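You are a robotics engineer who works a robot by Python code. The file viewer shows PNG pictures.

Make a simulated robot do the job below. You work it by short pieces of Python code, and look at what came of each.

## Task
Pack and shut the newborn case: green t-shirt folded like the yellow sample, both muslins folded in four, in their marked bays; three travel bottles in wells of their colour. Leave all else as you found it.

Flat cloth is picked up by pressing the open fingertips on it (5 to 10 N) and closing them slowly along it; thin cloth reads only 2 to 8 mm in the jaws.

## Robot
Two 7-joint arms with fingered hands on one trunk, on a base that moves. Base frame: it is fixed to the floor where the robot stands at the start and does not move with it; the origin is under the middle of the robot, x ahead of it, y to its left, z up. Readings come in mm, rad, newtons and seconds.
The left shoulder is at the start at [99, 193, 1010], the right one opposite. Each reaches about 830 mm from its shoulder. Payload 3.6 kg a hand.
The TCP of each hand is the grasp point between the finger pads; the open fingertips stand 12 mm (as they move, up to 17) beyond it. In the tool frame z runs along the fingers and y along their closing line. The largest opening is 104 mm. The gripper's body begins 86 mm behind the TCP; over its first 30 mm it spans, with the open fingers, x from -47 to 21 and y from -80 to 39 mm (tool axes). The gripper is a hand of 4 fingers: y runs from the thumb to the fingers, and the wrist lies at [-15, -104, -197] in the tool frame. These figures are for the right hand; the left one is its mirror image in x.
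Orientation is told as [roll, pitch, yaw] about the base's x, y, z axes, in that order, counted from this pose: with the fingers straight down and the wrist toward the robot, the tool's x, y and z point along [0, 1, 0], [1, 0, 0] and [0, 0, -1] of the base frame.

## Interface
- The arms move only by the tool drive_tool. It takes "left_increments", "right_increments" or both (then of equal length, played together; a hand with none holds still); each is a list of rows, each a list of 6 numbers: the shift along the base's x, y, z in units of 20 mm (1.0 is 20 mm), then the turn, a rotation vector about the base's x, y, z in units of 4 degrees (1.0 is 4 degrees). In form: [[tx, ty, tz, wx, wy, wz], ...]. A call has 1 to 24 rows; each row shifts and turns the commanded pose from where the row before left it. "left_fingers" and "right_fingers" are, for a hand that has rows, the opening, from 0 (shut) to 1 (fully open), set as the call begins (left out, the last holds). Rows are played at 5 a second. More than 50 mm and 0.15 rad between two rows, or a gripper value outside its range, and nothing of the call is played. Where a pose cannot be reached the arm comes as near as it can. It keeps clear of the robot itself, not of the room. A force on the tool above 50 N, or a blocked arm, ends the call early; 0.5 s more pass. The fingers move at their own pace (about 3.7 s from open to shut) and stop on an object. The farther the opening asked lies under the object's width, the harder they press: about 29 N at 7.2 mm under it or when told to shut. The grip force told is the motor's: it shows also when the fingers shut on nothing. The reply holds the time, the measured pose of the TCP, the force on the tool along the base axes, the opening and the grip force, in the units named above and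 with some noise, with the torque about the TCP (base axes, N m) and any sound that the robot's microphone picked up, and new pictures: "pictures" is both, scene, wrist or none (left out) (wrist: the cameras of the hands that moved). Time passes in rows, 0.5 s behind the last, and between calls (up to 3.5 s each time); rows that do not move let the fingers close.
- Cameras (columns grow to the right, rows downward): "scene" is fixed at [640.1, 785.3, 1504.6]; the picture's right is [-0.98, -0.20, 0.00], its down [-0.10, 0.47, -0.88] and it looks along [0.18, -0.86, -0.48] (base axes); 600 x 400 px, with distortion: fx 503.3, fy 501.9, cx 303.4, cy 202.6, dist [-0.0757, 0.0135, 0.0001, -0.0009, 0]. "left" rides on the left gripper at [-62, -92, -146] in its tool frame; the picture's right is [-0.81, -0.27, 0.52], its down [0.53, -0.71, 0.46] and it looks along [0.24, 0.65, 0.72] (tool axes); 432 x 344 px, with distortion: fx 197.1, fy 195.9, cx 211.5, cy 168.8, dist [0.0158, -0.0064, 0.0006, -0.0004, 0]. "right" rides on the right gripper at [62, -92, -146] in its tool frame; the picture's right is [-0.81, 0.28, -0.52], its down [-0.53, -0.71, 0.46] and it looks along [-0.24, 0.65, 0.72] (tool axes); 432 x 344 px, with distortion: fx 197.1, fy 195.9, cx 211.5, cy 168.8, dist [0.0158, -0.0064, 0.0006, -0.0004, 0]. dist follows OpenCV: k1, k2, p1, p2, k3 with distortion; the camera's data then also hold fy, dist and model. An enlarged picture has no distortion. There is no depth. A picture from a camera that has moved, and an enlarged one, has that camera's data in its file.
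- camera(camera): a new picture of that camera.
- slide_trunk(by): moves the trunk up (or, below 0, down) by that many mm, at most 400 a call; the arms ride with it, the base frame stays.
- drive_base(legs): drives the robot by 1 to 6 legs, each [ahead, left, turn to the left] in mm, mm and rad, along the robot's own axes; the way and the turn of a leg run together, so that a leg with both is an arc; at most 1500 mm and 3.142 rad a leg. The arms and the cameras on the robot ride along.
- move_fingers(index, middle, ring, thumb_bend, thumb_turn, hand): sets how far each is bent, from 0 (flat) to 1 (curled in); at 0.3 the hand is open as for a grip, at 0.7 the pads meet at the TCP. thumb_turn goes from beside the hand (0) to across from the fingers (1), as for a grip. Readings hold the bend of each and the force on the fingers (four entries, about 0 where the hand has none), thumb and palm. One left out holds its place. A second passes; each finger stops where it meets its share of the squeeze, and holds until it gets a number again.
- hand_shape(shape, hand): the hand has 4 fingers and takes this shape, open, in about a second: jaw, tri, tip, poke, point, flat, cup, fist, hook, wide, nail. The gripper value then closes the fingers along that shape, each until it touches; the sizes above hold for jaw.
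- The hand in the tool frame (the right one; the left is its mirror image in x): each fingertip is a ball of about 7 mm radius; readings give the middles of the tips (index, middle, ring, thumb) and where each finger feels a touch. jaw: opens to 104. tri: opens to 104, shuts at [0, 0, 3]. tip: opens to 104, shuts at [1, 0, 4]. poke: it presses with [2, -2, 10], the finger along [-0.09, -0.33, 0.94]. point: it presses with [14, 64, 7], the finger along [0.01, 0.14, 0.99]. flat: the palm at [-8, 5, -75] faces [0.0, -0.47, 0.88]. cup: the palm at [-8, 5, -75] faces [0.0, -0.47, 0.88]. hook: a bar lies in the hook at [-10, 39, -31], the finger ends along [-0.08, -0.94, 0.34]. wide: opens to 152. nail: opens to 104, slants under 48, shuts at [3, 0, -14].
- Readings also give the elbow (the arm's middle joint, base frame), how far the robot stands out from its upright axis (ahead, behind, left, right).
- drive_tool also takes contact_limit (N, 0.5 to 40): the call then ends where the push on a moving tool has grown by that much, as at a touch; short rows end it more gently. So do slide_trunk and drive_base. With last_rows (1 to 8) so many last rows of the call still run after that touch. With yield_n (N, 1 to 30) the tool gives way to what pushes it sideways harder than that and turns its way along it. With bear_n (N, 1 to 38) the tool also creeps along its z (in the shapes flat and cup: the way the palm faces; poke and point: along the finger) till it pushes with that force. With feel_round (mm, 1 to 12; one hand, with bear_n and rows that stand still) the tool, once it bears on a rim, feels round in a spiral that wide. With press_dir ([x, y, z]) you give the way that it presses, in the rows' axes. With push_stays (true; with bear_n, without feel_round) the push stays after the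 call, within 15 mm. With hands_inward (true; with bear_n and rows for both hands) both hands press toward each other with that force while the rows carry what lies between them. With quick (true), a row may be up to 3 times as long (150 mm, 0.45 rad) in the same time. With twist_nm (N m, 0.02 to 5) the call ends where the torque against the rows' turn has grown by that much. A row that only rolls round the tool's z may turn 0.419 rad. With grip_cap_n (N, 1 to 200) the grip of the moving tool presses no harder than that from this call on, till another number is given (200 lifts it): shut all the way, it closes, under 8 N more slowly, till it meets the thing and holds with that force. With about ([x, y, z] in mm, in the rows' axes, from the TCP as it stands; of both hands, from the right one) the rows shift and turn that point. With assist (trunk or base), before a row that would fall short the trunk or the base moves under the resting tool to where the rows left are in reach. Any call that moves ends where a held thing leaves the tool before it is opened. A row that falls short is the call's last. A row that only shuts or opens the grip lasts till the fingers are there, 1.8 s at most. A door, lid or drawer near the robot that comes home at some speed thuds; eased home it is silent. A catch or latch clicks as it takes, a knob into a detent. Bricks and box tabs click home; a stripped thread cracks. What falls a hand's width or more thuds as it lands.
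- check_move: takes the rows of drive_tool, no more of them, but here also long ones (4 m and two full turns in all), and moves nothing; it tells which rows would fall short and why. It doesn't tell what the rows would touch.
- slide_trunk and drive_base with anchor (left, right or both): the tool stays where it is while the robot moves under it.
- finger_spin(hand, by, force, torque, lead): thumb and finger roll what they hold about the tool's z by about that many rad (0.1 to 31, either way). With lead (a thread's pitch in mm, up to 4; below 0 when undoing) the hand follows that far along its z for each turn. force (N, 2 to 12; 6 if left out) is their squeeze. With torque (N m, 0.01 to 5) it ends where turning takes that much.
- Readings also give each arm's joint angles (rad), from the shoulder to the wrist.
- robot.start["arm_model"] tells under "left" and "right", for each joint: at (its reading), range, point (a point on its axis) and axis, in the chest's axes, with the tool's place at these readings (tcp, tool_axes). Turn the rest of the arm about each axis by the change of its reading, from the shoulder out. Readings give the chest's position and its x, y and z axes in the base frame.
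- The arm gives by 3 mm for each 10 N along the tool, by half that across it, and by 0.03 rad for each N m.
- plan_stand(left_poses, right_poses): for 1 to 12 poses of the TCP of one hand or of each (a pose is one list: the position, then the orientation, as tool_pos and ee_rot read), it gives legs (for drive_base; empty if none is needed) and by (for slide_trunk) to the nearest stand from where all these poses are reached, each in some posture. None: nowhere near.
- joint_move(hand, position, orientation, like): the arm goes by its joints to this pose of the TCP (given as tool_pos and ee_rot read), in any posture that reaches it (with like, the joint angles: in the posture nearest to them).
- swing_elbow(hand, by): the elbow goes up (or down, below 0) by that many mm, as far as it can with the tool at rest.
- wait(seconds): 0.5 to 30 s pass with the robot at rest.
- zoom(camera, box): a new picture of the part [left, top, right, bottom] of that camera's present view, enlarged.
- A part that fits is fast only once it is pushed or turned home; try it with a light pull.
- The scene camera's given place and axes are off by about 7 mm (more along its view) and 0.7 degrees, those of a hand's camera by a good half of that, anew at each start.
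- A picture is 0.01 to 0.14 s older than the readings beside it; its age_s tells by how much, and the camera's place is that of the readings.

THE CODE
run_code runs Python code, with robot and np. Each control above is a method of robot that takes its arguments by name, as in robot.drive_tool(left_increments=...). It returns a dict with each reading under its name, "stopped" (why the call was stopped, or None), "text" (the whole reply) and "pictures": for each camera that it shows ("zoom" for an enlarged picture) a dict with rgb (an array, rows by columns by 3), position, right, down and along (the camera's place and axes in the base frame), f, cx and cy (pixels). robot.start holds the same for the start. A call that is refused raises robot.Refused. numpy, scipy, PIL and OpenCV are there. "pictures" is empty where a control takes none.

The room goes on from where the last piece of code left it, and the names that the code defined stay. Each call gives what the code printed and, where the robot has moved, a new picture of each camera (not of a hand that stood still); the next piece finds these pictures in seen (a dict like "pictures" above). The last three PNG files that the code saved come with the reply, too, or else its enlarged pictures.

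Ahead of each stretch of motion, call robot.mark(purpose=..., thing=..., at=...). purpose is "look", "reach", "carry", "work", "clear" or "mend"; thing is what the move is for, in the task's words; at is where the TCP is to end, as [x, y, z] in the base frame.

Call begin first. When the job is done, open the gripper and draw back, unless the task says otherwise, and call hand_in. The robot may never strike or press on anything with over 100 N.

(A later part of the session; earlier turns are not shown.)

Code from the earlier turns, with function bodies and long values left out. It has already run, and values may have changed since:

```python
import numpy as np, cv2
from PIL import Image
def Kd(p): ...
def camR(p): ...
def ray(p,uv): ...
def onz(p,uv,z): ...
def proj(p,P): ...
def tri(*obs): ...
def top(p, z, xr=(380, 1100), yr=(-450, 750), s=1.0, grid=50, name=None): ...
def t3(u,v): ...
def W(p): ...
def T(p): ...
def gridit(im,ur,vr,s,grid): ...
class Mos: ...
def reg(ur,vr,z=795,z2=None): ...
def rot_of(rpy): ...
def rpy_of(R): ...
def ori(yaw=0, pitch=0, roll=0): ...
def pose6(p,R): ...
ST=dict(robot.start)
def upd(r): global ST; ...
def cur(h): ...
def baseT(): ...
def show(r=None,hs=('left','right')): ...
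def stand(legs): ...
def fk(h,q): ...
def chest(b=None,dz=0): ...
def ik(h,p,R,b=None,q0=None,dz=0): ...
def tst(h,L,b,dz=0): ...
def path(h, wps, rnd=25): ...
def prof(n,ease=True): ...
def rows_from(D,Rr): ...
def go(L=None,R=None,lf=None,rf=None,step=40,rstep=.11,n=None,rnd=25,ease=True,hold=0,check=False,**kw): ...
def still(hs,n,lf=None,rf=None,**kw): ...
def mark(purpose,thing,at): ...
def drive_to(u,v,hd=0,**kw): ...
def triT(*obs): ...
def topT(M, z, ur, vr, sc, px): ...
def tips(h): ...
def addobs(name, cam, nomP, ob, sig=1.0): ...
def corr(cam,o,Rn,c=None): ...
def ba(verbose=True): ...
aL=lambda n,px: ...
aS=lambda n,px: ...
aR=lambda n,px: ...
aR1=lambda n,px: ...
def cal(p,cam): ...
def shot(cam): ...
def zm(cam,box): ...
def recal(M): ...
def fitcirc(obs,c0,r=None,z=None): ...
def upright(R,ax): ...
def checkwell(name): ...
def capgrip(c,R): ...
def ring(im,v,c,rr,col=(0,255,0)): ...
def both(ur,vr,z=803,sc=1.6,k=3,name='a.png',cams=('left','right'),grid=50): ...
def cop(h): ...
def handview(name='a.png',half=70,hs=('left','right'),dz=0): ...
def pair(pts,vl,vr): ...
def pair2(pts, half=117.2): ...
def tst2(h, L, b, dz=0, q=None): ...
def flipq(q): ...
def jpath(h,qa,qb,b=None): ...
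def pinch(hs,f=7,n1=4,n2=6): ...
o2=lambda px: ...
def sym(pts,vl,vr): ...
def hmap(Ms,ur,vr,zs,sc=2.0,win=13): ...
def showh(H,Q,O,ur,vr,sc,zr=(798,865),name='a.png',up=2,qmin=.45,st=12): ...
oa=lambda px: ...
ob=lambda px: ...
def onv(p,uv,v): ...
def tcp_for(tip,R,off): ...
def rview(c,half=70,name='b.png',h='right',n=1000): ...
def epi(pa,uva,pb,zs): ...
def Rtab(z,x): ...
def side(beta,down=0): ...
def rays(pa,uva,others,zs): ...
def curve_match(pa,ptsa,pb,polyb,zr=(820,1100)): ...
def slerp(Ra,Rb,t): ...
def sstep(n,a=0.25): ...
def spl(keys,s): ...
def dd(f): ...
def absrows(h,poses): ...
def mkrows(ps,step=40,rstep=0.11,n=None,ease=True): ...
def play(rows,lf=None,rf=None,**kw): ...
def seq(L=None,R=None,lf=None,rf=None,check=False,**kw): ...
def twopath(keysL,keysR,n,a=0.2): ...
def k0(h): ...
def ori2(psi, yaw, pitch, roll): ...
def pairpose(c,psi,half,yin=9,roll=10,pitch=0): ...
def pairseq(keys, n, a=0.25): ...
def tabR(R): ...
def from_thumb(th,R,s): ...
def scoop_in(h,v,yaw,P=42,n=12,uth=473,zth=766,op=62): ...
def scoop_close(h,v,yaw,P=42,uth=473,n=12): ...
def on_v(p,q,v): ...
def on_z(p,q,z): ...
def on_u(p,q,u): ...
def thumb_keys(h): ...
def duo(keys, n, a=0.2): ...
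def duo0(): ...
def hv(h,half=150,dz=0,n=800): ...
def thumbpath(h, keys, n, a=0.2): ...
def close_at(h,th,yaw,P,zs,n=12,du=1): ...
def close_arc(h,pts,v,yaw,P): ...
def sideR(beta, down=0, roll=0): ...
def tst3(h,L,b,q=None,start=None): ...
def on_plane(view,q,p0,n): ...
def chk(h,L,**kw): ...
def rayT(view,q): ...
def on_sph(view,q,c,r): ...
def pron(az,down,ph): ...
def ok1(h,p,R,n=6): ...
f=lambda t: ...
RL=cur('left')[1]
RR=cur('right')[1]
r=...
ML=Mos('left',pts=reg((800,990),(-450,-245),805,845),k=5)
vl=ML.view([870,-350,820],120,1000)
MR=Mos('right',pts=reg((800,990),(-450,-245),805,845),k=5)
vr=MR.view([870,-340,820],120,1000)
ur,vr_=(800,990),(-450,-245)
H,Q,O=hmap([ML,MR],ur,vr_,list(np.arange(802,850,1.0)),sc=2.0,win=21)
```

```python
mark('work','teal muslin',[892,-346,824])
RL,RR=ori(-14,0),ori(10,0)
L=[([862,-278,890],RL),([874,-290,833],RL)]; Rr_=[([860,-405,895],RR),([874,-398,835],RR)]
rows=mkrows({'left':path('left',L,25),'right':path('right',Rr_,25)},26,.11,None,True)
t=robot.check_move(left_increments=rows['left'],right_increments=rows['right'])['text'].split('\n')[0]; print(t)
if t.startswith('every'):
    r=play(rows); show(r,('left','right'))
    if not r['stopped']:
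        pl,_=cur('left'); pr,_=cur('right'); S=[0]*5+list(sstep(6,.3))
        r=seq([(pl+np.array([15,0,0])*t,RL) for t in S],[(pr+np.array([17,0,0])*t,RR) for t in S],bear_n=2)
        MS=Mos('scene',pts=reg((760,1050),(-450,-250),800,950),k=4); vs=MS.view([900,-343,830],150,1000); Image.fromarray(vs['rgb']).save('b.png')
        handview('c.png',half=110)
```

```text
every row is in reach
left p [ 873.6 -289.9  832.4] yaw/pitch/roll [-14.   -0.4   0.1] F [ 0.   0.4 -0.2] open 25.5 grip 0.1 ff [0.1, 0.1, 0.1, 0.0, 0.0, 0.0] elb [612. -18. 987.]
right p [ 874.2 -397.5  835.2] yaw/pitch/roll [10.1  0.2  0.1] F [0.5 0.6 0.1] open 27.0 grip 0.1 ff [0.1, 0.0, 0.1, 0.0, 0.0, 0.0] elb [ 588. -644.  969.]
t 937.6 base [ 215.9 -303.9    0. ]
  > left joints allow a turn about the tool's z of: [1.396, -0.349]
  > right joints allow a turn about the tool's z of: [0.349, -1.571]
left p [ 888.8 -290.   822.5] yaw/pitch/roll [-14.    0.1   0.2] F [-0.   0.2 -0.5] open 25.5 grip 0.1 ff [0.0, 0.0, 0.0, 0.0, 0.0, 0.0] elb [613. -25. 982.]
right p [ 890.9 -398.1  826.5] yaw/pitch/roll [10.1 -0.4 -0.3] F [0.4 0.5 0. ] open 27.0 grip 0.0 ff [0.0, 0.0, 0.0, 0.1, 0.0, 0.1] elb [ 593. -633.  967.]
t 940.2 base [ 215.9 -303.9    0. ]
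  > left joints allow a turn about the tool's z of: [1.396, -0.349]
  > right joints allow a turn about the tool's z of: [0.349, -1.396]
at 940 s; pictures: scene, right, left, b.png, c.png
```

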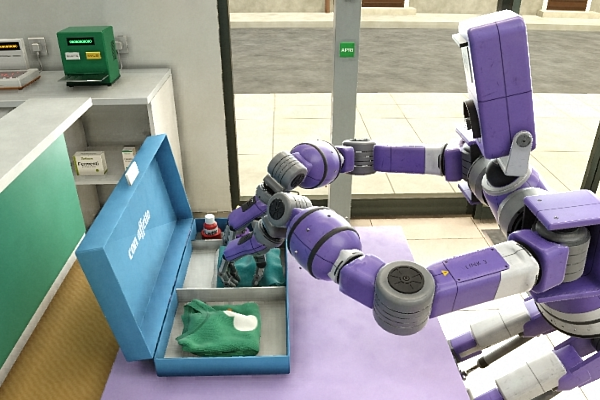

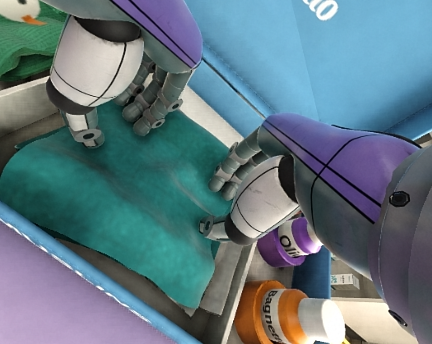

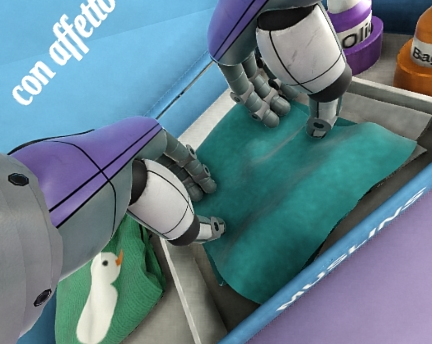

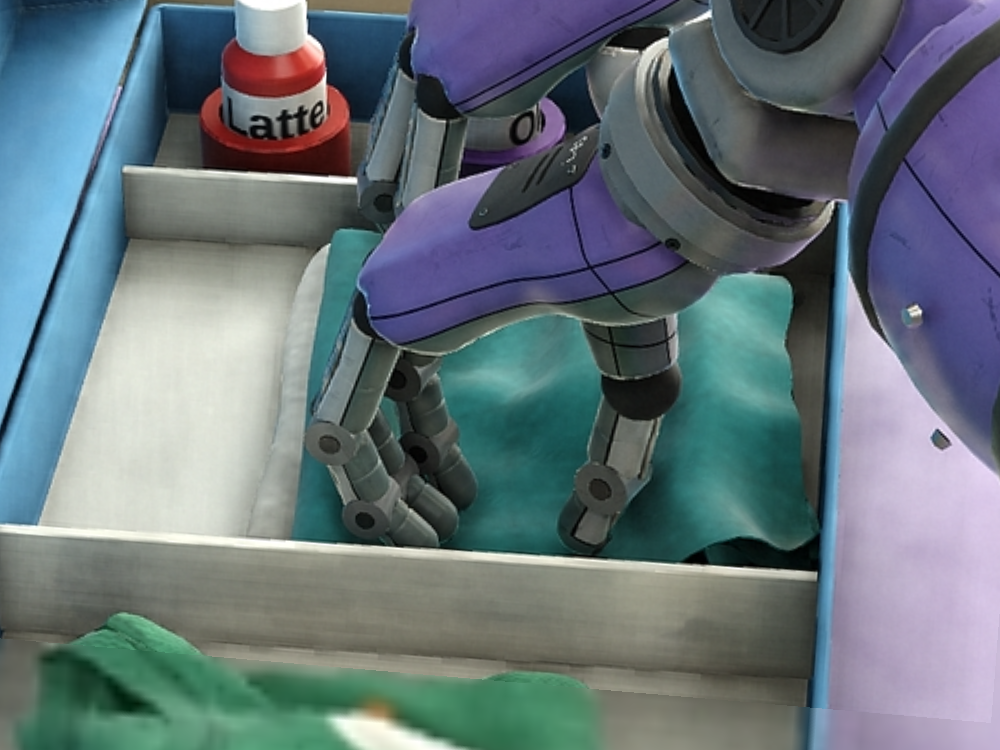

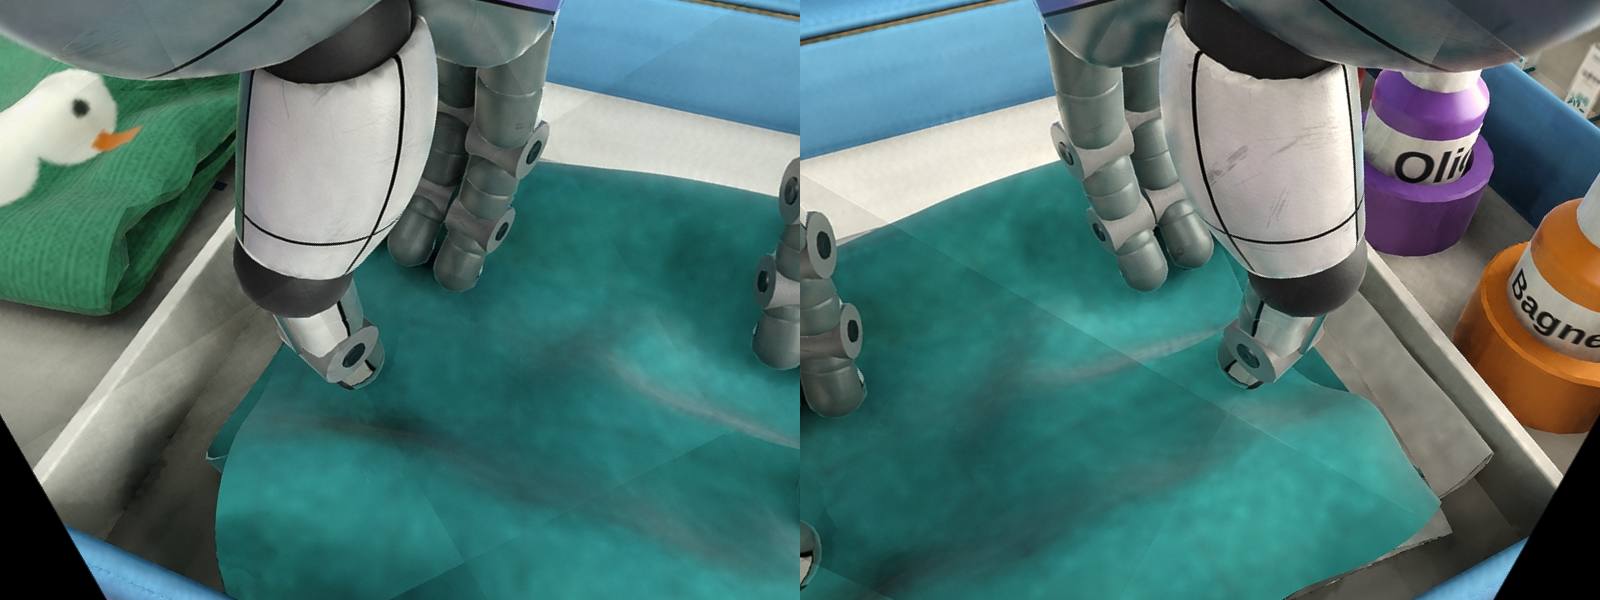

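```python
pl,Rl=cur('left'); pr,Rr=cur('right')
L=[(pl+[0,0,40],Rl),([845,-235,960],ori(-14,5)),([720,-60,1010],ori(-8,10))]
Rr_=[(pr+[0,0,75],Rr),([880,-385,990],ori(12,20)),([930,-335,1075],ori(14,50))]
rows=mkrows({'left':path('left',L,30),'right':path('right',Rr_,30)},32,.11,None,True)
t=robot.check_move(left_increments=rows['left'],right_increments=rows['right'])['text'].split('\n')[0]; print(len(rows['left']),t)
if t.startswith('every'):
    mark('reach','case lid',[1085,-283,1095])
    r=play(rows,lf=60,rf=60); show(r,('left','right'))
    MR=Mos('right',pts=reg((1060,1140),(-340,-230),1040,1110),k=5); vr=MR.view([1095,-283,1080],70,900)
    MS=Mos('scene',pts=reg((1050,1150),(-340,-230),1040,1120),k=6); vs=MS.view([1100,-283,1080],70,900)
    Image.fromarray(np.hstack([vs['rgb'],vr['rgb']])).save('a.png')
    MS=Mos('scene',pts=reg((780,1150),(-540,-30),800,1100),k=3); vs2=MS.view([950,-283,900],330,1300); Image.fromarray(vs2['rgb']).save('b.png')
```

```text
15 every row is in reach
left p [ 720.2  -59.6 1010.6] yaw/pitch/roll [-7.9 10.1 -0.4] F [ 0.3 -0.1 -0.5] open 58.9 grip 0.0 ff [0.1, 0.1, 0.1, 0.0, 0.1, 0.0] elb [ 440.  175. 1036.]
right p [ 930.2 -335.7 1075.5] yaw/pitch/roll [13.8 50.3  0.1] F [3.5 0.7 3. ] open 57.4 grip 0.0 ff [0.1, 0.1, 0.0, 0.1, 0.1, 0.1] elb [ 596. -634.  999.]
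t 943.8 base [ 215.9 -303.9    0. ]
  > left joints allow a turn about the tool's z of: [2.793, -1.396]
  > right joints allow a turn about the tool's z of: [2.094, -0.698]
at 944 s; pictures: scene, right, left, a.png, b.png
```

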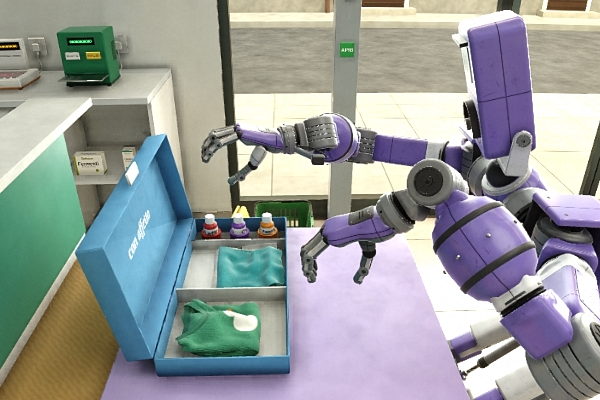

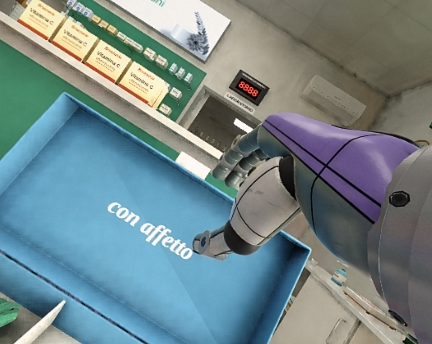

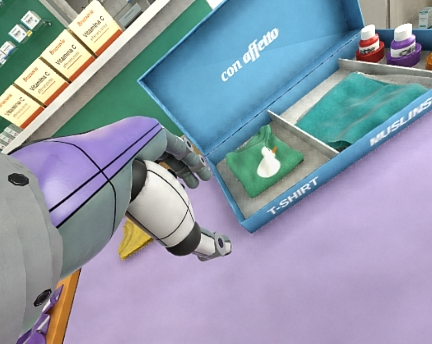

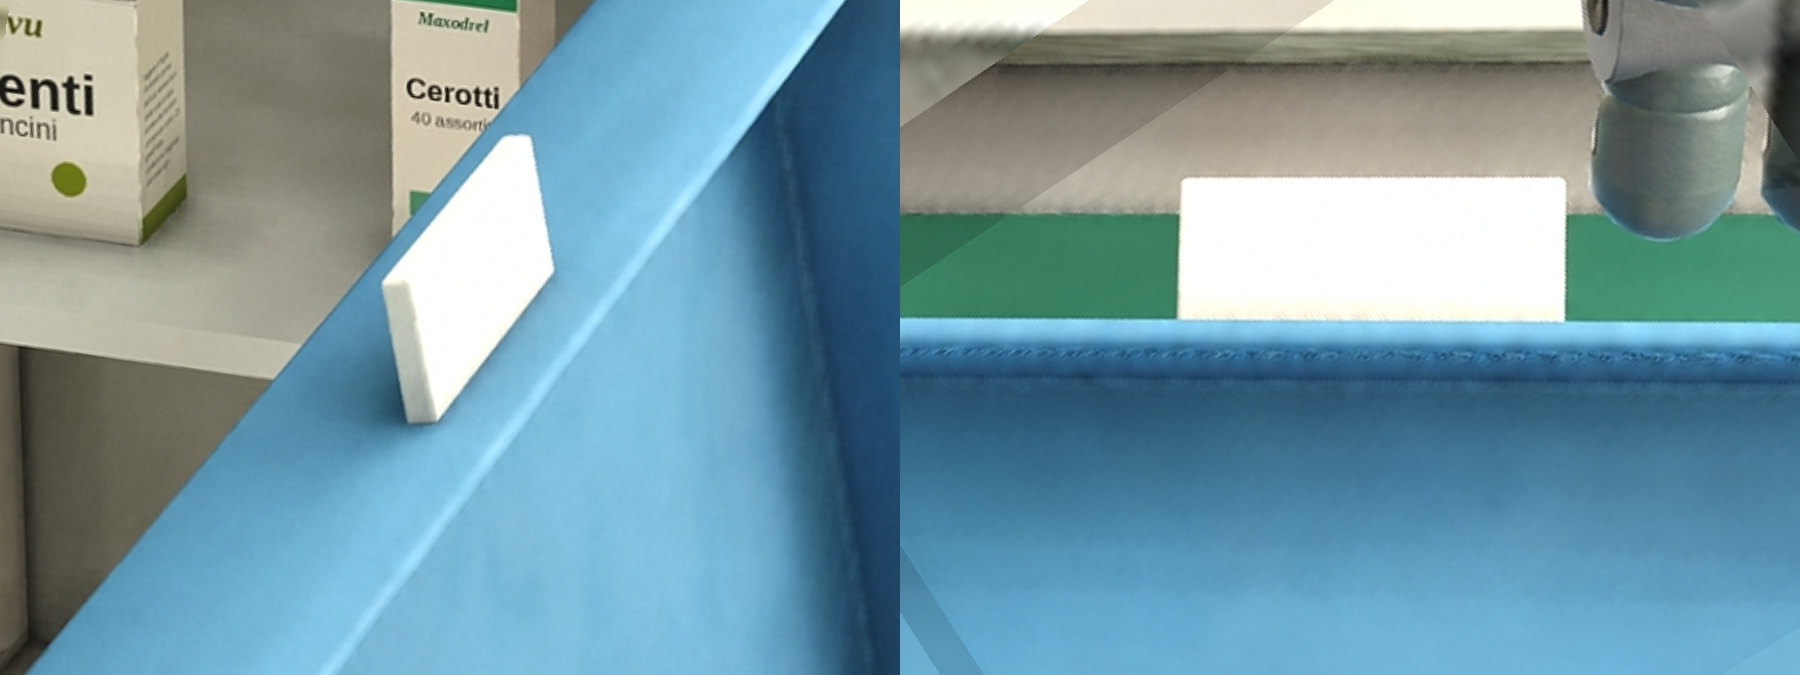

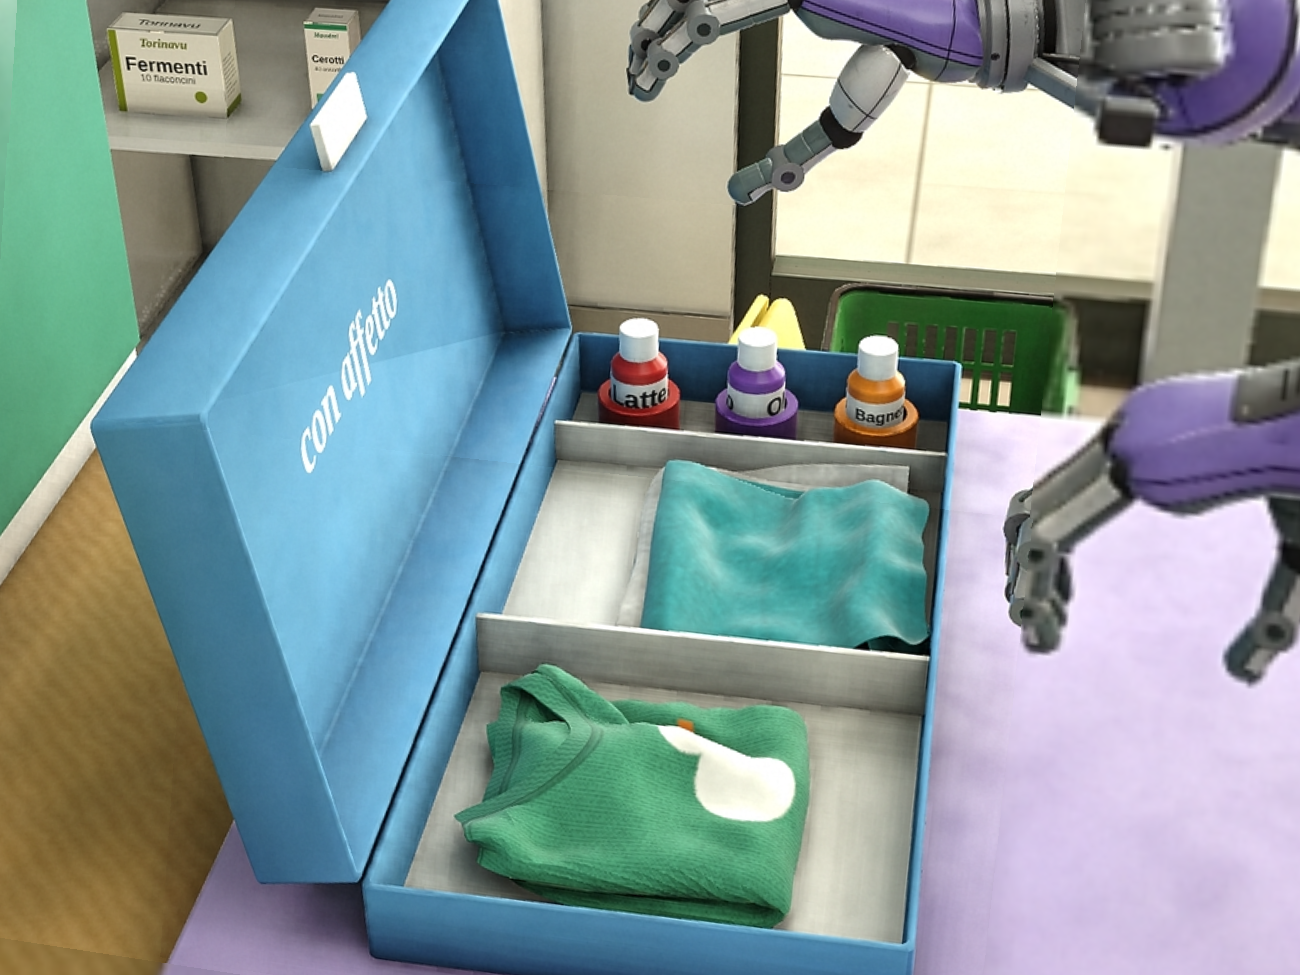

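```python
print('tab top left',triT((vs,(409,282)),(vr,(281,178))),'top right',triT((vs,(530,137)),(vr,(666,178))))
vL_=triT((vs,(409,282)),(vr,(281,178)))[0][1]
for nm,q in (('inner top',(409,282)),('outer top',(384,285)),('inner base',(436,421)),('outer base',(407,423))): print(nm,on_v(vs,q,vL_).round(1))
for v_ in (-38,):
    for nm,q in (('rim top',(205,418)),('outer top',(93,424)),('rim hinge',(361,881)),('outer low',(261,882)),('case back top',(364,886)),('case front top',(913,947))): print(nm,on_v(vs2,q,v_).round(1))
print('rim in right cam',[on_u(vr,(450,322),u).round(1).tolist() for u in (1084,1088)])
```

```text
tab top left (array([1097.4, -255.4, 1103.3]), [1.7, 1.7]) top right (array([1096.9, -315.6, 1103.1]), [1.8, 1.8])
inner top [1097.6 -255.4 1101.4]
outer top [1101.5 -255.4 1100.4]
inner base [1093.3 -255.4 1078.9]
outer base [1097.9 -255.4 1077.9]
rim top [1080.5  -38.  1080.4]
outer top [1125.5  -38.  1073.4]
rim hinge [1038.4  -38.   848.6]
outer low [1084.   -38.   841.2]
case back top [1037.3  -38.   845.8]
case front top [800.6 -38.  846.1]
rim in right cam [[1084.0, -284.0, 1082.8], [1088.0, -283.6, 1082.7]]
at 944 s; pictures: none, as the robot has not moved
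```

```python
HU,HZ=1035.,847.; VT=-276.; YW=6
def lidpt(th,r,n):
    t=np.radians(th); return np.array([HU-r*np.cos(t)+n*np.sin(t),VT,HZ+r*np.sin(t)+n*np.cos(t)])
def from_fing(f,R,s): A=tabR(R); return np.array(f,float)-s*A[:,1]-3.8*A[:,2]
mark('reach','case lid',lidpt(100.3,252,15))
r=drive_to(268,-300,0)
pr,Rr=cur('right'); s_=ST['right_opening']/2+7.3; f0=pr+s_*tabR(Rr)[:,1]+3.8*tabR(Rr)[:,2]; k=k0('right')
K=spl([[0,*f0,k[4],k[5]],[.45,*lidpt(100.3,274,-5),9,46],[.72,*lidpt(100.3,272,28),YW,43],[1,*lidpt(100.3,253,31),YW,42]],sstep(14,.2))
R_=[(from_fing(q[:3],ori(q[3],q[4]),s_),ori(q[3],q[4])) for q in K]
if seq(R=R_,check=True):
    r=seq(R=R_); print(tips('right').round(1))
    MS=Mos('scene',pts=reg((1020,1150),(-340,-230),1020,1130),k=6); vs=MS.view([1085,-283,1080],85,900)
    Image.fromarray(np.hstack([vs['rgb'],hv('right',80,0,900)['rgb']])).save('a.png')
```

```text
left p [ 770.2  -55.8 1010.7] yaw/pitch/roll [-7.9 10.1 -0.4] F [ 0.   0.4 -0.3] open 58.9 grip 0.0 ff [0.0, 0.0, 0.0, 0.0, 0.0, 0.0] elb [ 490.  178. 1036.]
right p [ 981.3 -330.4 1075.5] yaw/pitch/roll [13.8 50.3  0.1] F [3.6 0.6 2.9] open 57.4 grip 0.1 ff [0.1, 0.1, 0.0, 0.0, 0.0, 0.0] elb [ 648. -628.  999.]
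t 945.2 base [ 262.9 -299.     0.4]
right 14 max step 18.4 max rot 0.029
every row is in reach
right p [1082.2 -278.5 1068.9] yaw/pitch/roll [ 5.9 42.2  0.3] F [3.2 0.8 3. ] open 57.8 grip 0.0 ff [0.3, 0.1, 0.0, 0.1, 0.0, 0.1] elb [ 679. -500. 1040.]
t 948.3 base [ 263.2 -299.     0.4]
  > right joints allow a turn about the tool's z of: [0.873, -0.698]
[[1111.9 -269.1 1090.9]
 [1112.7 -285.6 1090.8]
 [1113.1 -303.6 1093.6]
 [1055.9 -280.6 1041.4]]
at 948 s; pictures: scene, right, left, a.png
```

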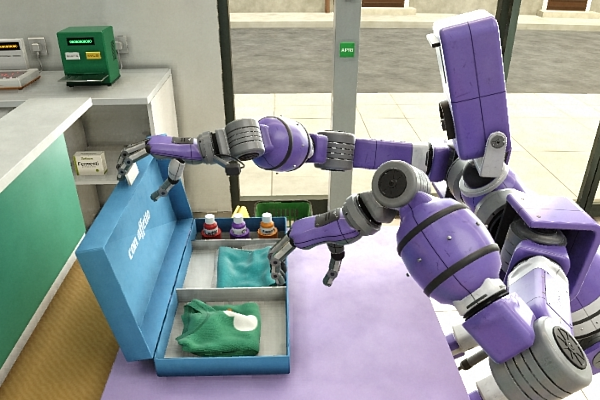

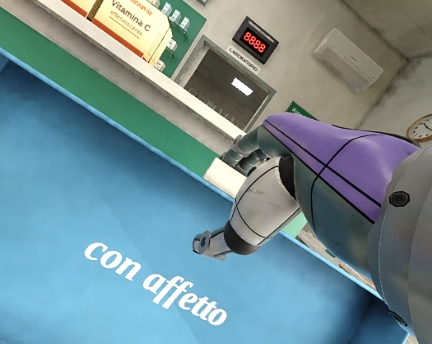

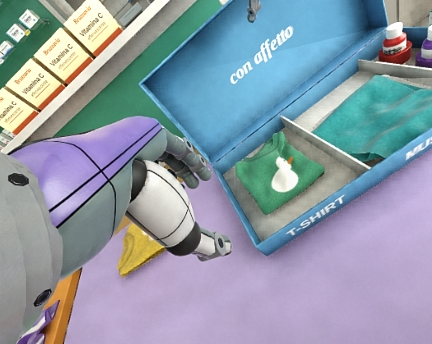

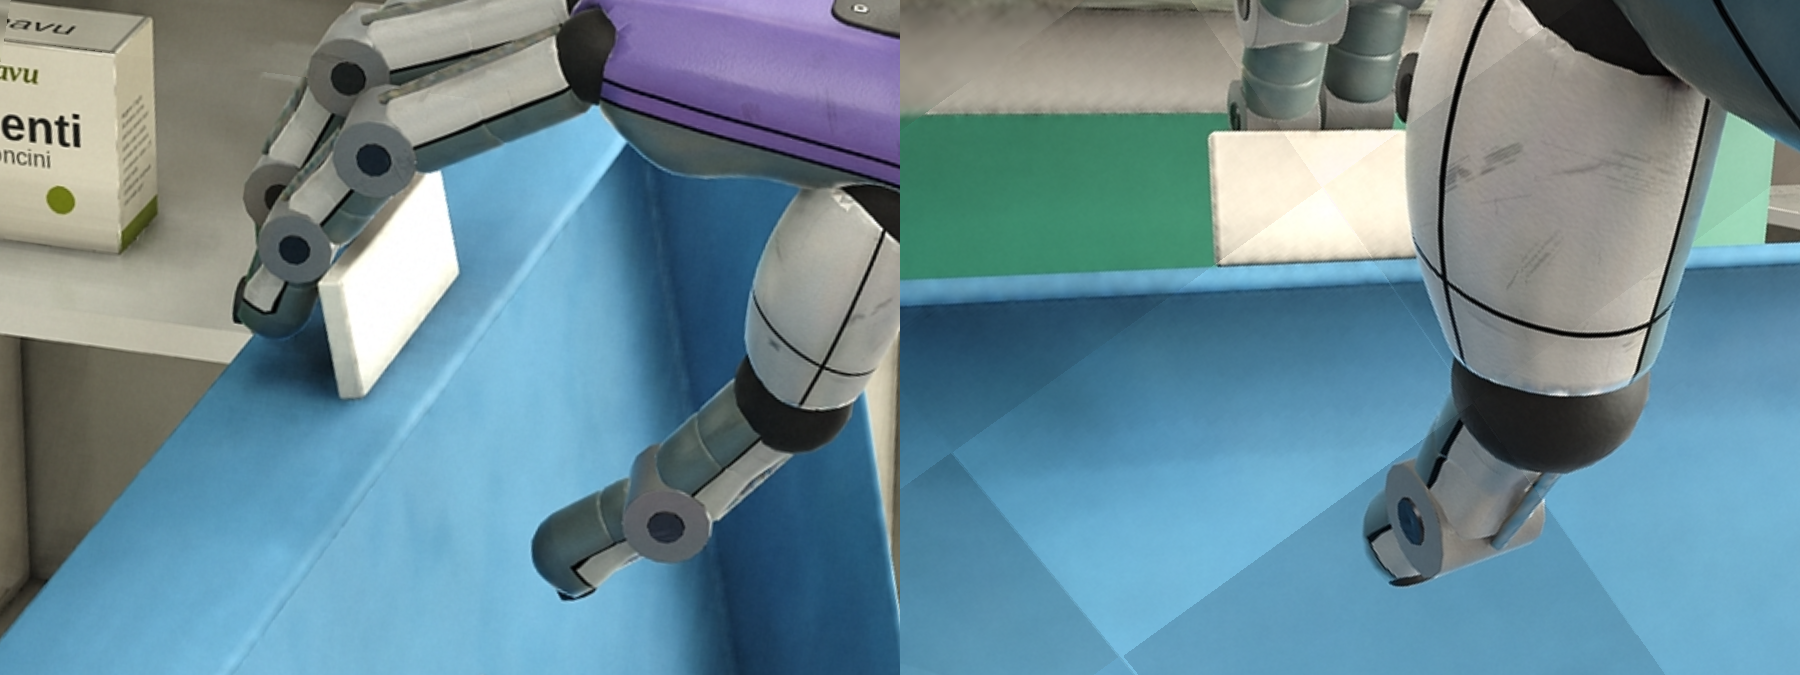

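```python
pr,Rr=cur('right'); pl,Rl=cur('left'); s_=ST['right_opening']/2+7.3; s=sstep(12,.25)
K=spl([[0,100.3,253,31,42.2],[.15,100,252,26.5,40],[1,82,251,26,18]],s)
R_=[(from_fing(lidpt(*q[:3]),ori(YW,q[3]),s_),ori(YW,q[3])) for q in K]
L_=[(pl+(np.array([700,60,1020])-pl)*t,slerp(Rl,ori(0,10),t)) for t in s]
if seq(L_,R_,check=True):
    mark('work','case lid',lidpt(0,252,15))
    r=seq(L_,R_); print(tips('right').round(1))
    MS=Mos('scene',pts=reg((930,1100),(-340,-230),1020,1130),k=6); vs=MS.view([1010,-283,1080],95,900)
    Image.fromarray(np.hstack([vs['rgb'],hv('right',80,0,900)['rgb']])).save('a.png')
```

```text
left 12 max step 14.4 max rot 0.014
right 12 max step 14.5 max rot 0.055
every row is in reach
left p [ 700.1   60.1 1020.2] yaw/pitch/roll [-0.1 10.2 -0.1] F [ 0.1 -0.  -0.2] open 58.9 grip 0.1 ff [0.0, 0.1, 0.0, 0.1, 0.1, 0.0] elb [ 364.  205. 1030.]
right p [ 990.4 -279.8 1092.1] yaw/pitch/roll [ 6.1 17.8  0. ] F [1.7 0.4 1.2] open 59.7 grip 0.0 ff [0.2, 0.0, 0.0, 0.1, 0.0, 0.1] elb [ 668. -493. 1095.]
t 951.1 base [ 263.2 -299.     0.4]
  > left joints allow a turn about the tool's z of: [1.92, -0.698]
  > right joints allow a turn about the tool's z of: [0.698, -0.873]
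[[1026.4 -269.6 1099.5]
 [1027.2 -286.1 1099.9]
 [1028.9 -303.9 1103.2]
 [ 955.2 -282.9 1077.9]]
at 951 s; pictures: scene, right, left, a.png
```

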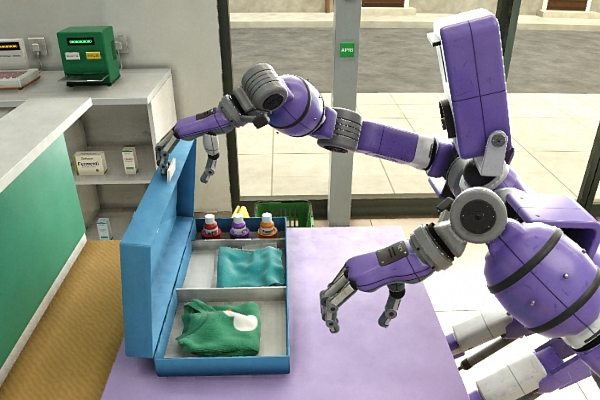

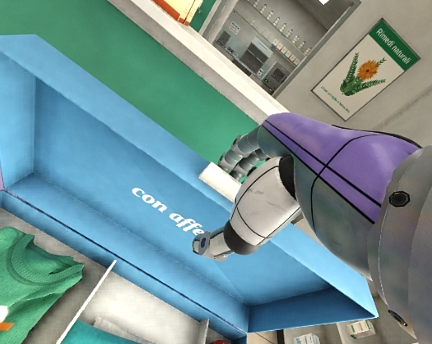

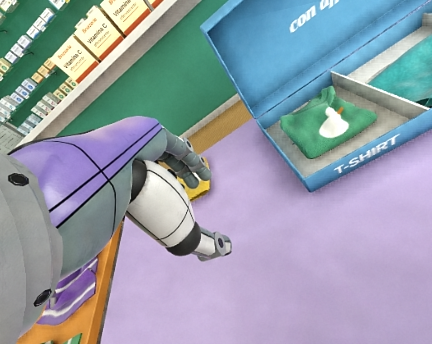

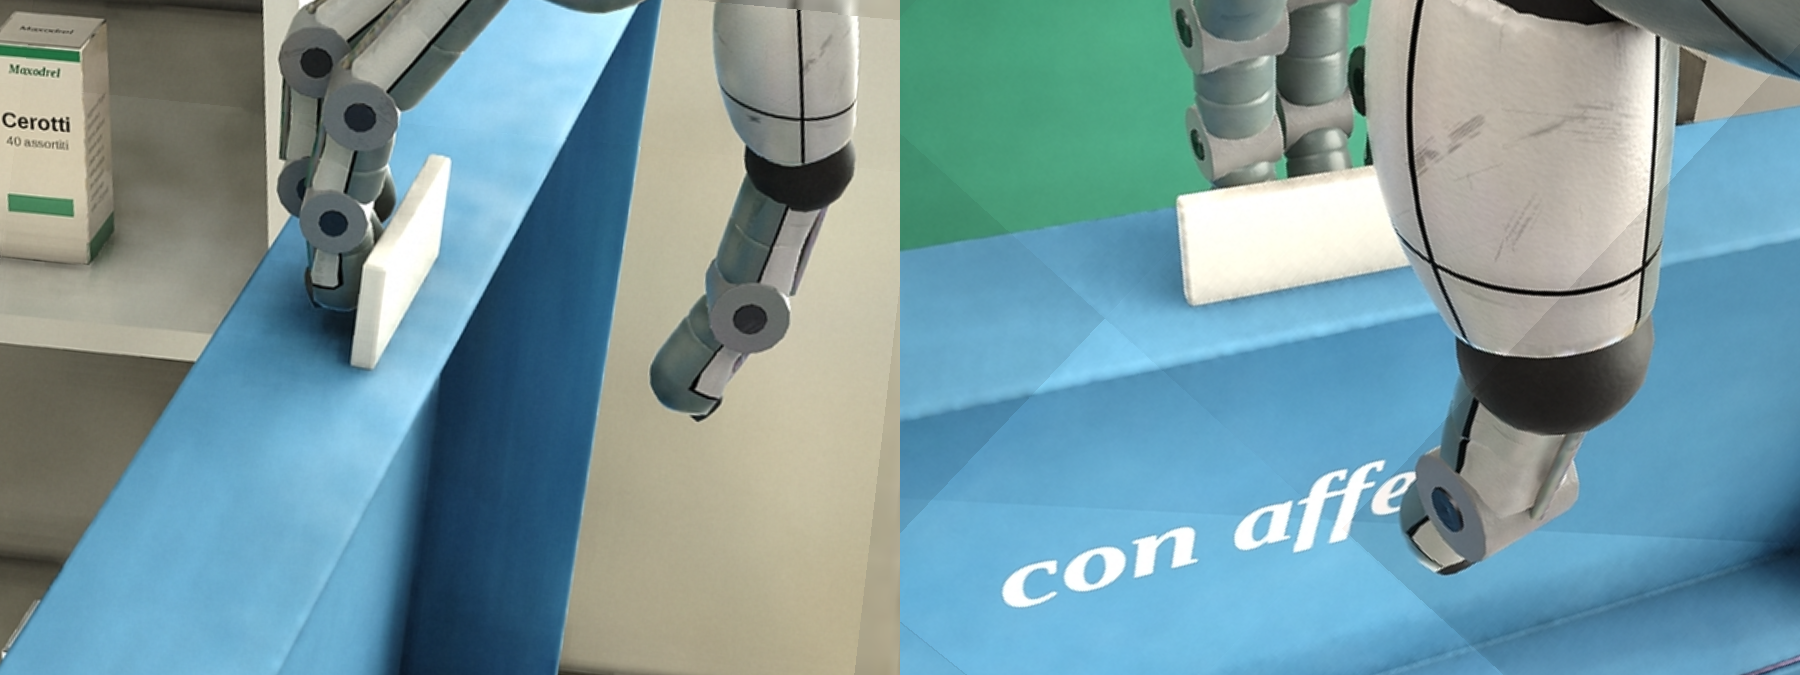

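```python
print(cur('right'))
print(tips('right'))
r=robot.camera(camera='scene')
r2=robot.camera(camera='right')
from PIL import Image
Image.fromarray(r['pictures']['scene']['rgb']).resize((1200,800),Image.LANCZOS).save('/tmp/a.png')
Image.fromarray(r2['pictures']['right']['rgb']).resize((864,688),Image.LANCZOS).save('/tmp/b.png')
```

```text
(array([ 990.37791063, -279.79150117, 1092.1       ]), array([[-0.34852784,  0.89233438,  0.28682346],
       [ 0.93729843,  0.33180827,  0.10665329],
       [ 0.        ,  0.30601082, -0.95202804]]))
[[1026.39114183 -269.60867292 1099.54628682]
 [1027.20384344 -286.11573123 1099.87269499]
 [1028.88874965 -303.93758428 1103.16399335]
 [ 955.15270375 -282.8503269  1077.90111325]]
at 951 s; pictures: a.png, b.png
```

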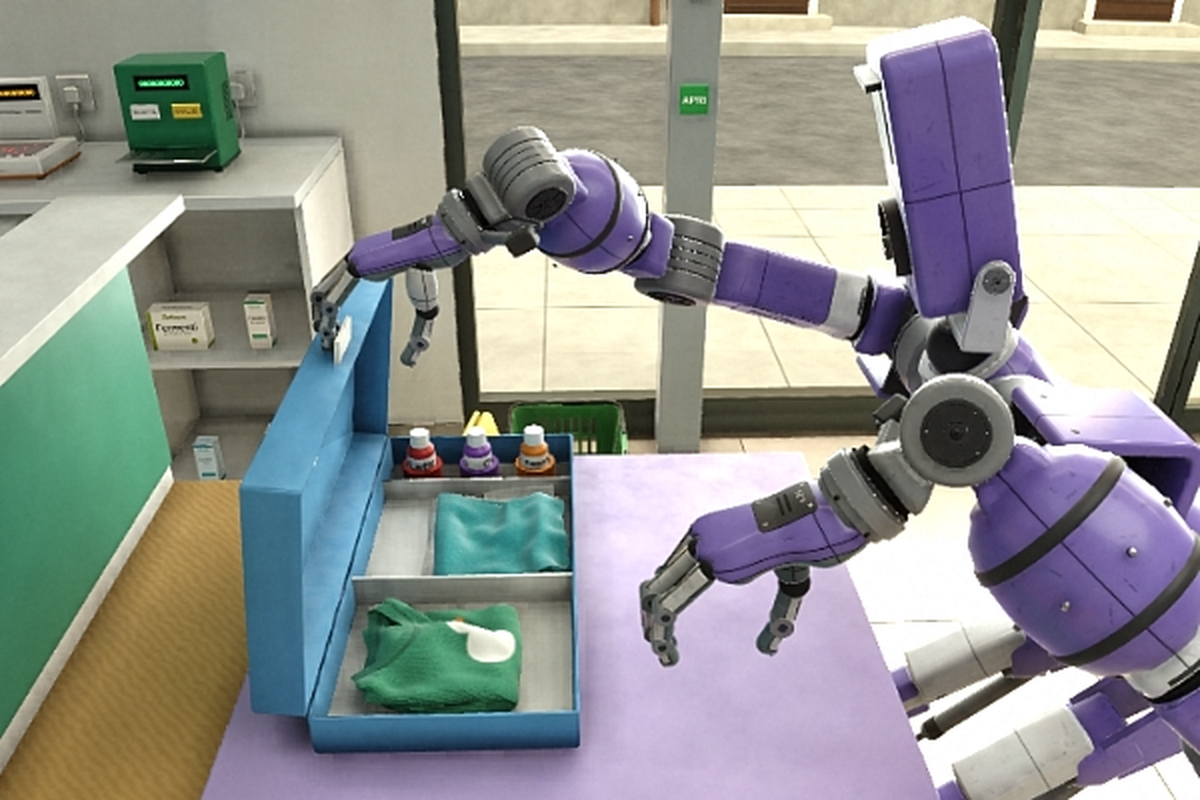

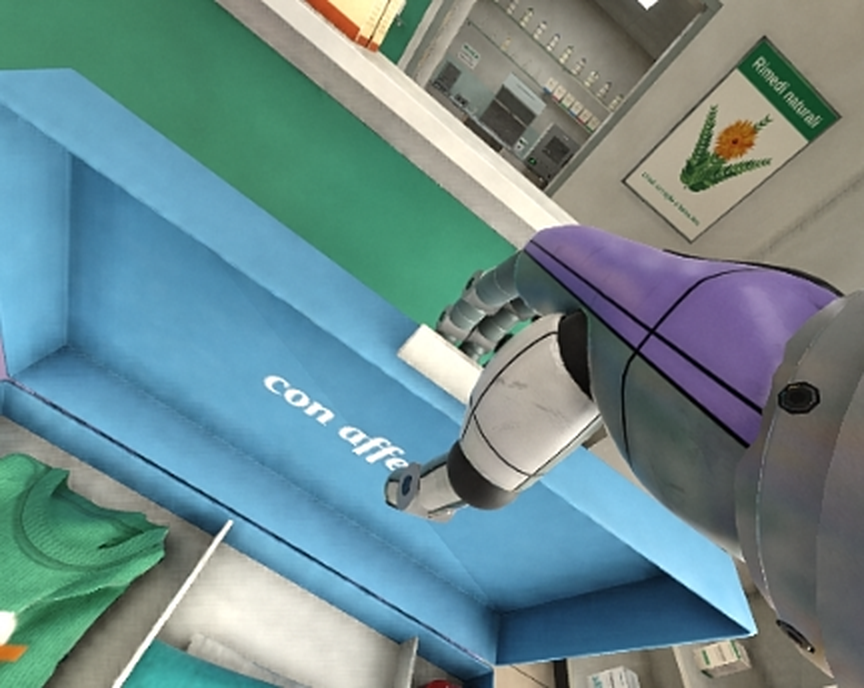

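```python
P=[]
ths=[81,79,77,75,73,70.5,68,65.5,63.5,62]
for i,th in enumerate(ths):
    op=max(24,60-28*0.2*(i+1)); s=op/2+7
    mu=np.interp(th,[62,73,82],[-2,1,10]); Pp=90-th+mu
    R=ori(YW,Pp); p=from_fing(lidpt(th,251,26),R,s); P.append((p,R))
    A=tabR(R); t=p-s*A[:,1]+2.7*A[:,2]; d=t-np.array([HU,VT,HZ]); c,sn=np.cos(np.radians(th)),np.sin(np.radians(th))
    print(th,round(Pp,1),p.round(1),'thumb r,n',round(-d[0]*c+d[2]*sn,1),round(d[0]*sn+d[2]*c,1))
if seq(None,P,check=True):
    mark('work','lid of the newborn case',P[-1][0])
    r=seq(None,P,rf=24)
    print(tips('right').round(1))
```

```text
81 18.0 [ 987.9 -279.5 1092. ] thumb r,n 241.3 -41.4
79 18.0 [ 981.8 -279.2 1092.3] thumb r,n 244.4 -36.1
77 18.0 [ 975.7 -279.  1092.2] thumb r,n 247.0 -30.8
75 18.0 [ 969.6 -278.7 1091.8] thumb r,n 249.3 -25.3
73 18.0 [ 963.6 -278.4 1091.1] thumb r,n 251.2 -19.8
70.5 19.8 [ 955.5 -278.1 1089. ] thumb r,n 251.8 -14.2
68 21.6 [ 946.1 -278.  1086. ] thumb r,n 252.3 -11.8
65.5 23.5 [ 935.7 -278.  1082.1] thumb r,n 252.7 -11.8
63.5 24.9 [ 927.5 -278.  1078.7] thumb r,n 253.1 -11.8
62 26.0 [ 921.5 -278.  1075.9] thumb r,n 253.3 -11.8
right 10 max step 11.1 max rot 0.032
every row is in reach
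STOPPED: stopped in row 10 (right hand): the held thing left the tool; the commanded pose is now the measured one
right p [ 921.3 -278.1 1076. ] yaw/pitch/roll [ 6.1 25.9 -0.3] F [2.  0.5 1.7] open 25.1 grip 0.0 ff [0.0, 0.1, 0.0, 0.0, 0.2, 0.1] elb [ 670. -550. 1062.]
t 953.6 base [ 263.2 -299.     0.4]
  > right joints allow a turn about the tool's z of: [1.571, -1.92]
  > stopped in row 10 (right hand): the held thing left the tool; the commanded pose is now the measured one
[[ 939.1 -270.7 1080.6]
 [ 940.6 -286.7 1080.5]
 [ 942.2 -303.9 1083.7]
 [ 904.  -281.4 1064.4]]
at 954 s; pictures: scene, right
```

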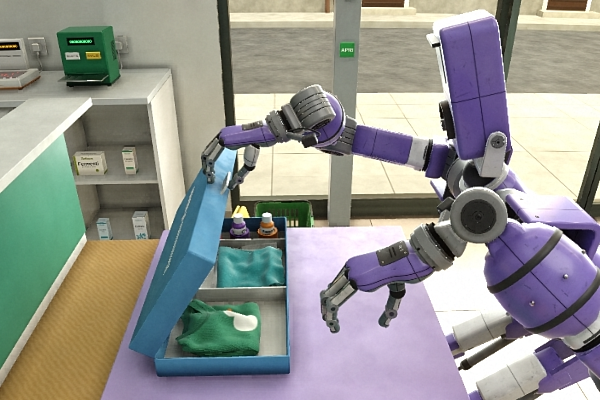

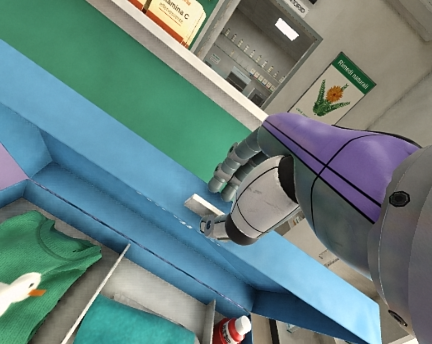

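```python
z=robot.zoom(camera='scene',box=[190,140,280,200])
Image.fromarray(z['pictures']['zoom']['rgb']).save('/tmp/a.png')
z2=robot.zoom(camera='right',box=[170,160,270,250])
Image.fromarray(z2['pictures']['zoom']['rgb']).save('/tmp/b.png')
print({k:v for k,v in ST.items() if 'right' in k and ('touch' in k or 'finger' in k or 'torque' in k)})
```

```text
{'right_finger forces': [0.0, 0.1, 0.0, 0.0, 0.2, 0.1], 'right_fingertips': [[5.4, 18.7, 3.9], [-10.6, 18.4, 4.0], [-27.9, 19.6, 1.1], [-1.5, -20.8, 2.8]], 'right_touch': [None, None, [-31.6, 1.7, 8.7], None]}
at 954 s; pictures: a.png, b.png
```

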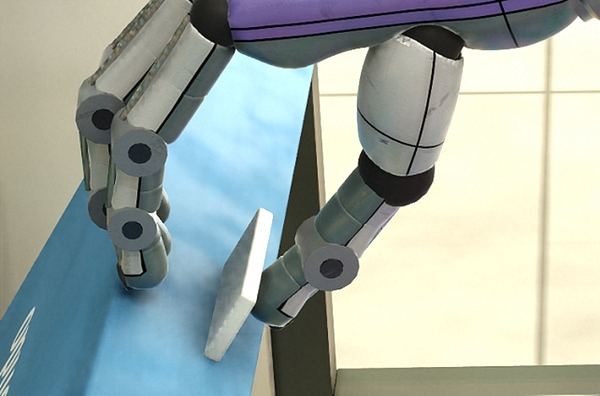

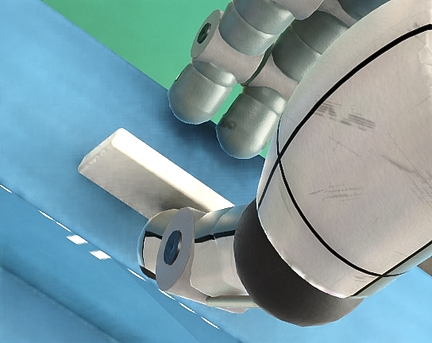

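```python
P=[]
ths=[56,53.5,50.5,47,43,39,35,31,27,23,19,15.5,12,9,7,6]
def lidrn(p,th):
    d=np.array(p)-np.array([HU,VT,HZ]); c,sn=np.cos(np.radians(th)),np.sin(np.radians(th))
    return np.round([-d[0]*c+d[2]*sn,d[0]*sn+d[2]*c],1)
VTH=-281.4
for i,th in enumerate(ths):
    op=min(56,25+28*0.2*(i+1)); s=op/2+8
    Pp=np.interp(th,[0,10,30,43,47,50.5,53.5,56,57.6],[52,50,46,42,39.5,36,32,28.5,26])
    R=ori(YW,Pp); t=lidpt(th,253,6); t[1]=VTH
    p=from_thumb(t,R,s); P.append((p,R))
    A=tabR(R); f=p+(s-1.5)*A[:,1]+3.9*A[:,2]
    print(th,round(Pp,1),p.round(1),'finger r,n',lidrn(f,th),'wrist',(p+A@np.array([-15,-104,-197])).round(0))
print(seq(None,P,check=True))
```

```text
56 28.5 [ 917.6 -279.4 1073.6] finger r,n [247.6  50.6] wrist [ 735. -314. 1197.]
53.5 32.0 [ 909.9 -279.2 1070.1] finger r,n [248.   56.3] wrist [ 720. -314. 1182.]
50.5 36.0 [ 900.4 -279.1 1065.2] finger r,n [248.5  61.9] wrist [ 703. -315. 1163.]
47 39.5 [ 889.5 -279.  1058.4] finger r,n [248.2  67.5] wrist [ 687. -315. 1144.]
43 42.0 [ 877.8 -278.9 1049. ] finger r,n [246.1  72.9] wrist [ 671. -316. 1126.]
39 43.2 [ 866.4 -278.9 1037.5] finger r,n [242.5  75.5] wrist [ 658. -316. 1110.]
35 44.5 [ 854.9 -278.9 1024.2] finger r,n [239.2  74.9] wrist [ 645. -316. 1092.]
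31 45.7 [ 844.3 -279.  1010.1] finger r,n [235.8  74.2] wrist [ 633. -316. 1073.]
27 46.6 [ 834.9 -279.   995.2] finger r,n [232.2  73.2] wrist [ 623. -316. 1055.]
23 47.4 [ 826.7 -279.1  979.7] finger r,n [228.5  71.9] wrist [ 614. -316. 1036.]
19 48.2 [ 819.6 -279.1  963.7] finger r,n [224.8  70.4] wrist [ 606. -317. 1017.]
15.5 48.9 [ 814.3 -279.1  949.3] finger r,n [221.7  69. ] wrist [ 600. -317. 1000.]
12 49.6 [ 809.9 -279.2  934.6] finger r,n [218.7  67.4] wrist [ 595. -317.  983.]
9 50.2 [ 806.9 -279.2  921.9] finger r,n [216.1  65.9] wrist [ 592. -317.  968.]
7 50.6 [ 805.3 -279.2  913.3] finger r,n [214.5  64.9] wrist [ 590. -317.  958.]
6 50.8 [ 804.6 -279.2  909. ] finger r,n [213.6  64.3] wrist [ 589. -317.  953.]
right 16 max step 17.6 max rot 0.07
every row is in reach
True
at 954 s; pictures: scene
```

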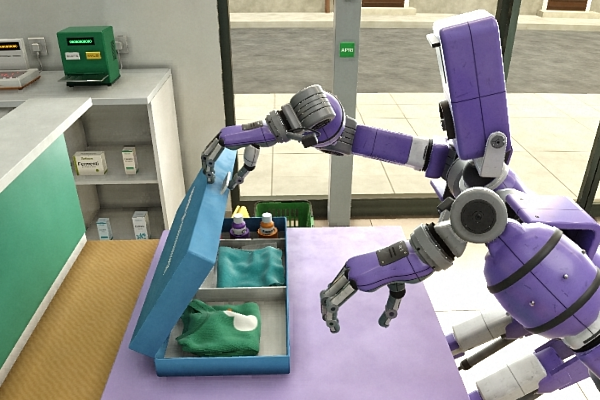

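```python
mark('work','lid of the newborn case',P[-1][0])
r=seq(None,P,rf=56)
print(tips('right').round(1))
z=robot.zoom(camera='scene',box=[130,200,370,390])
Image.fromarray(z['pictures']['zoom']['rgb']).save('/tmp/a.png')
```

```text
right p [ 803.9 -278.9  909. ] yaw/pitch/roll [ 6.5 50.7 -0.4] F [3.3 0.5 2.4] open 55.5 grip 0.1 ff [0.0, 0.0, 0.1, 0.0, 1.2, 0.0] elb [ 651. -599.  933.]
t 957.2 base [ 263.2 -299.     0.4]
  > right joints allow a turn about the tool's z of: [1.396, -1.745]
[[ 828.5 -270.5  933. ]
 [ 830.6 -288.   934. ]
 [ 829.5 -303.5  935.7]
 [ 783.5 -281.8  879.1]]
at 957 s; pictures: scene, right, a.png
```

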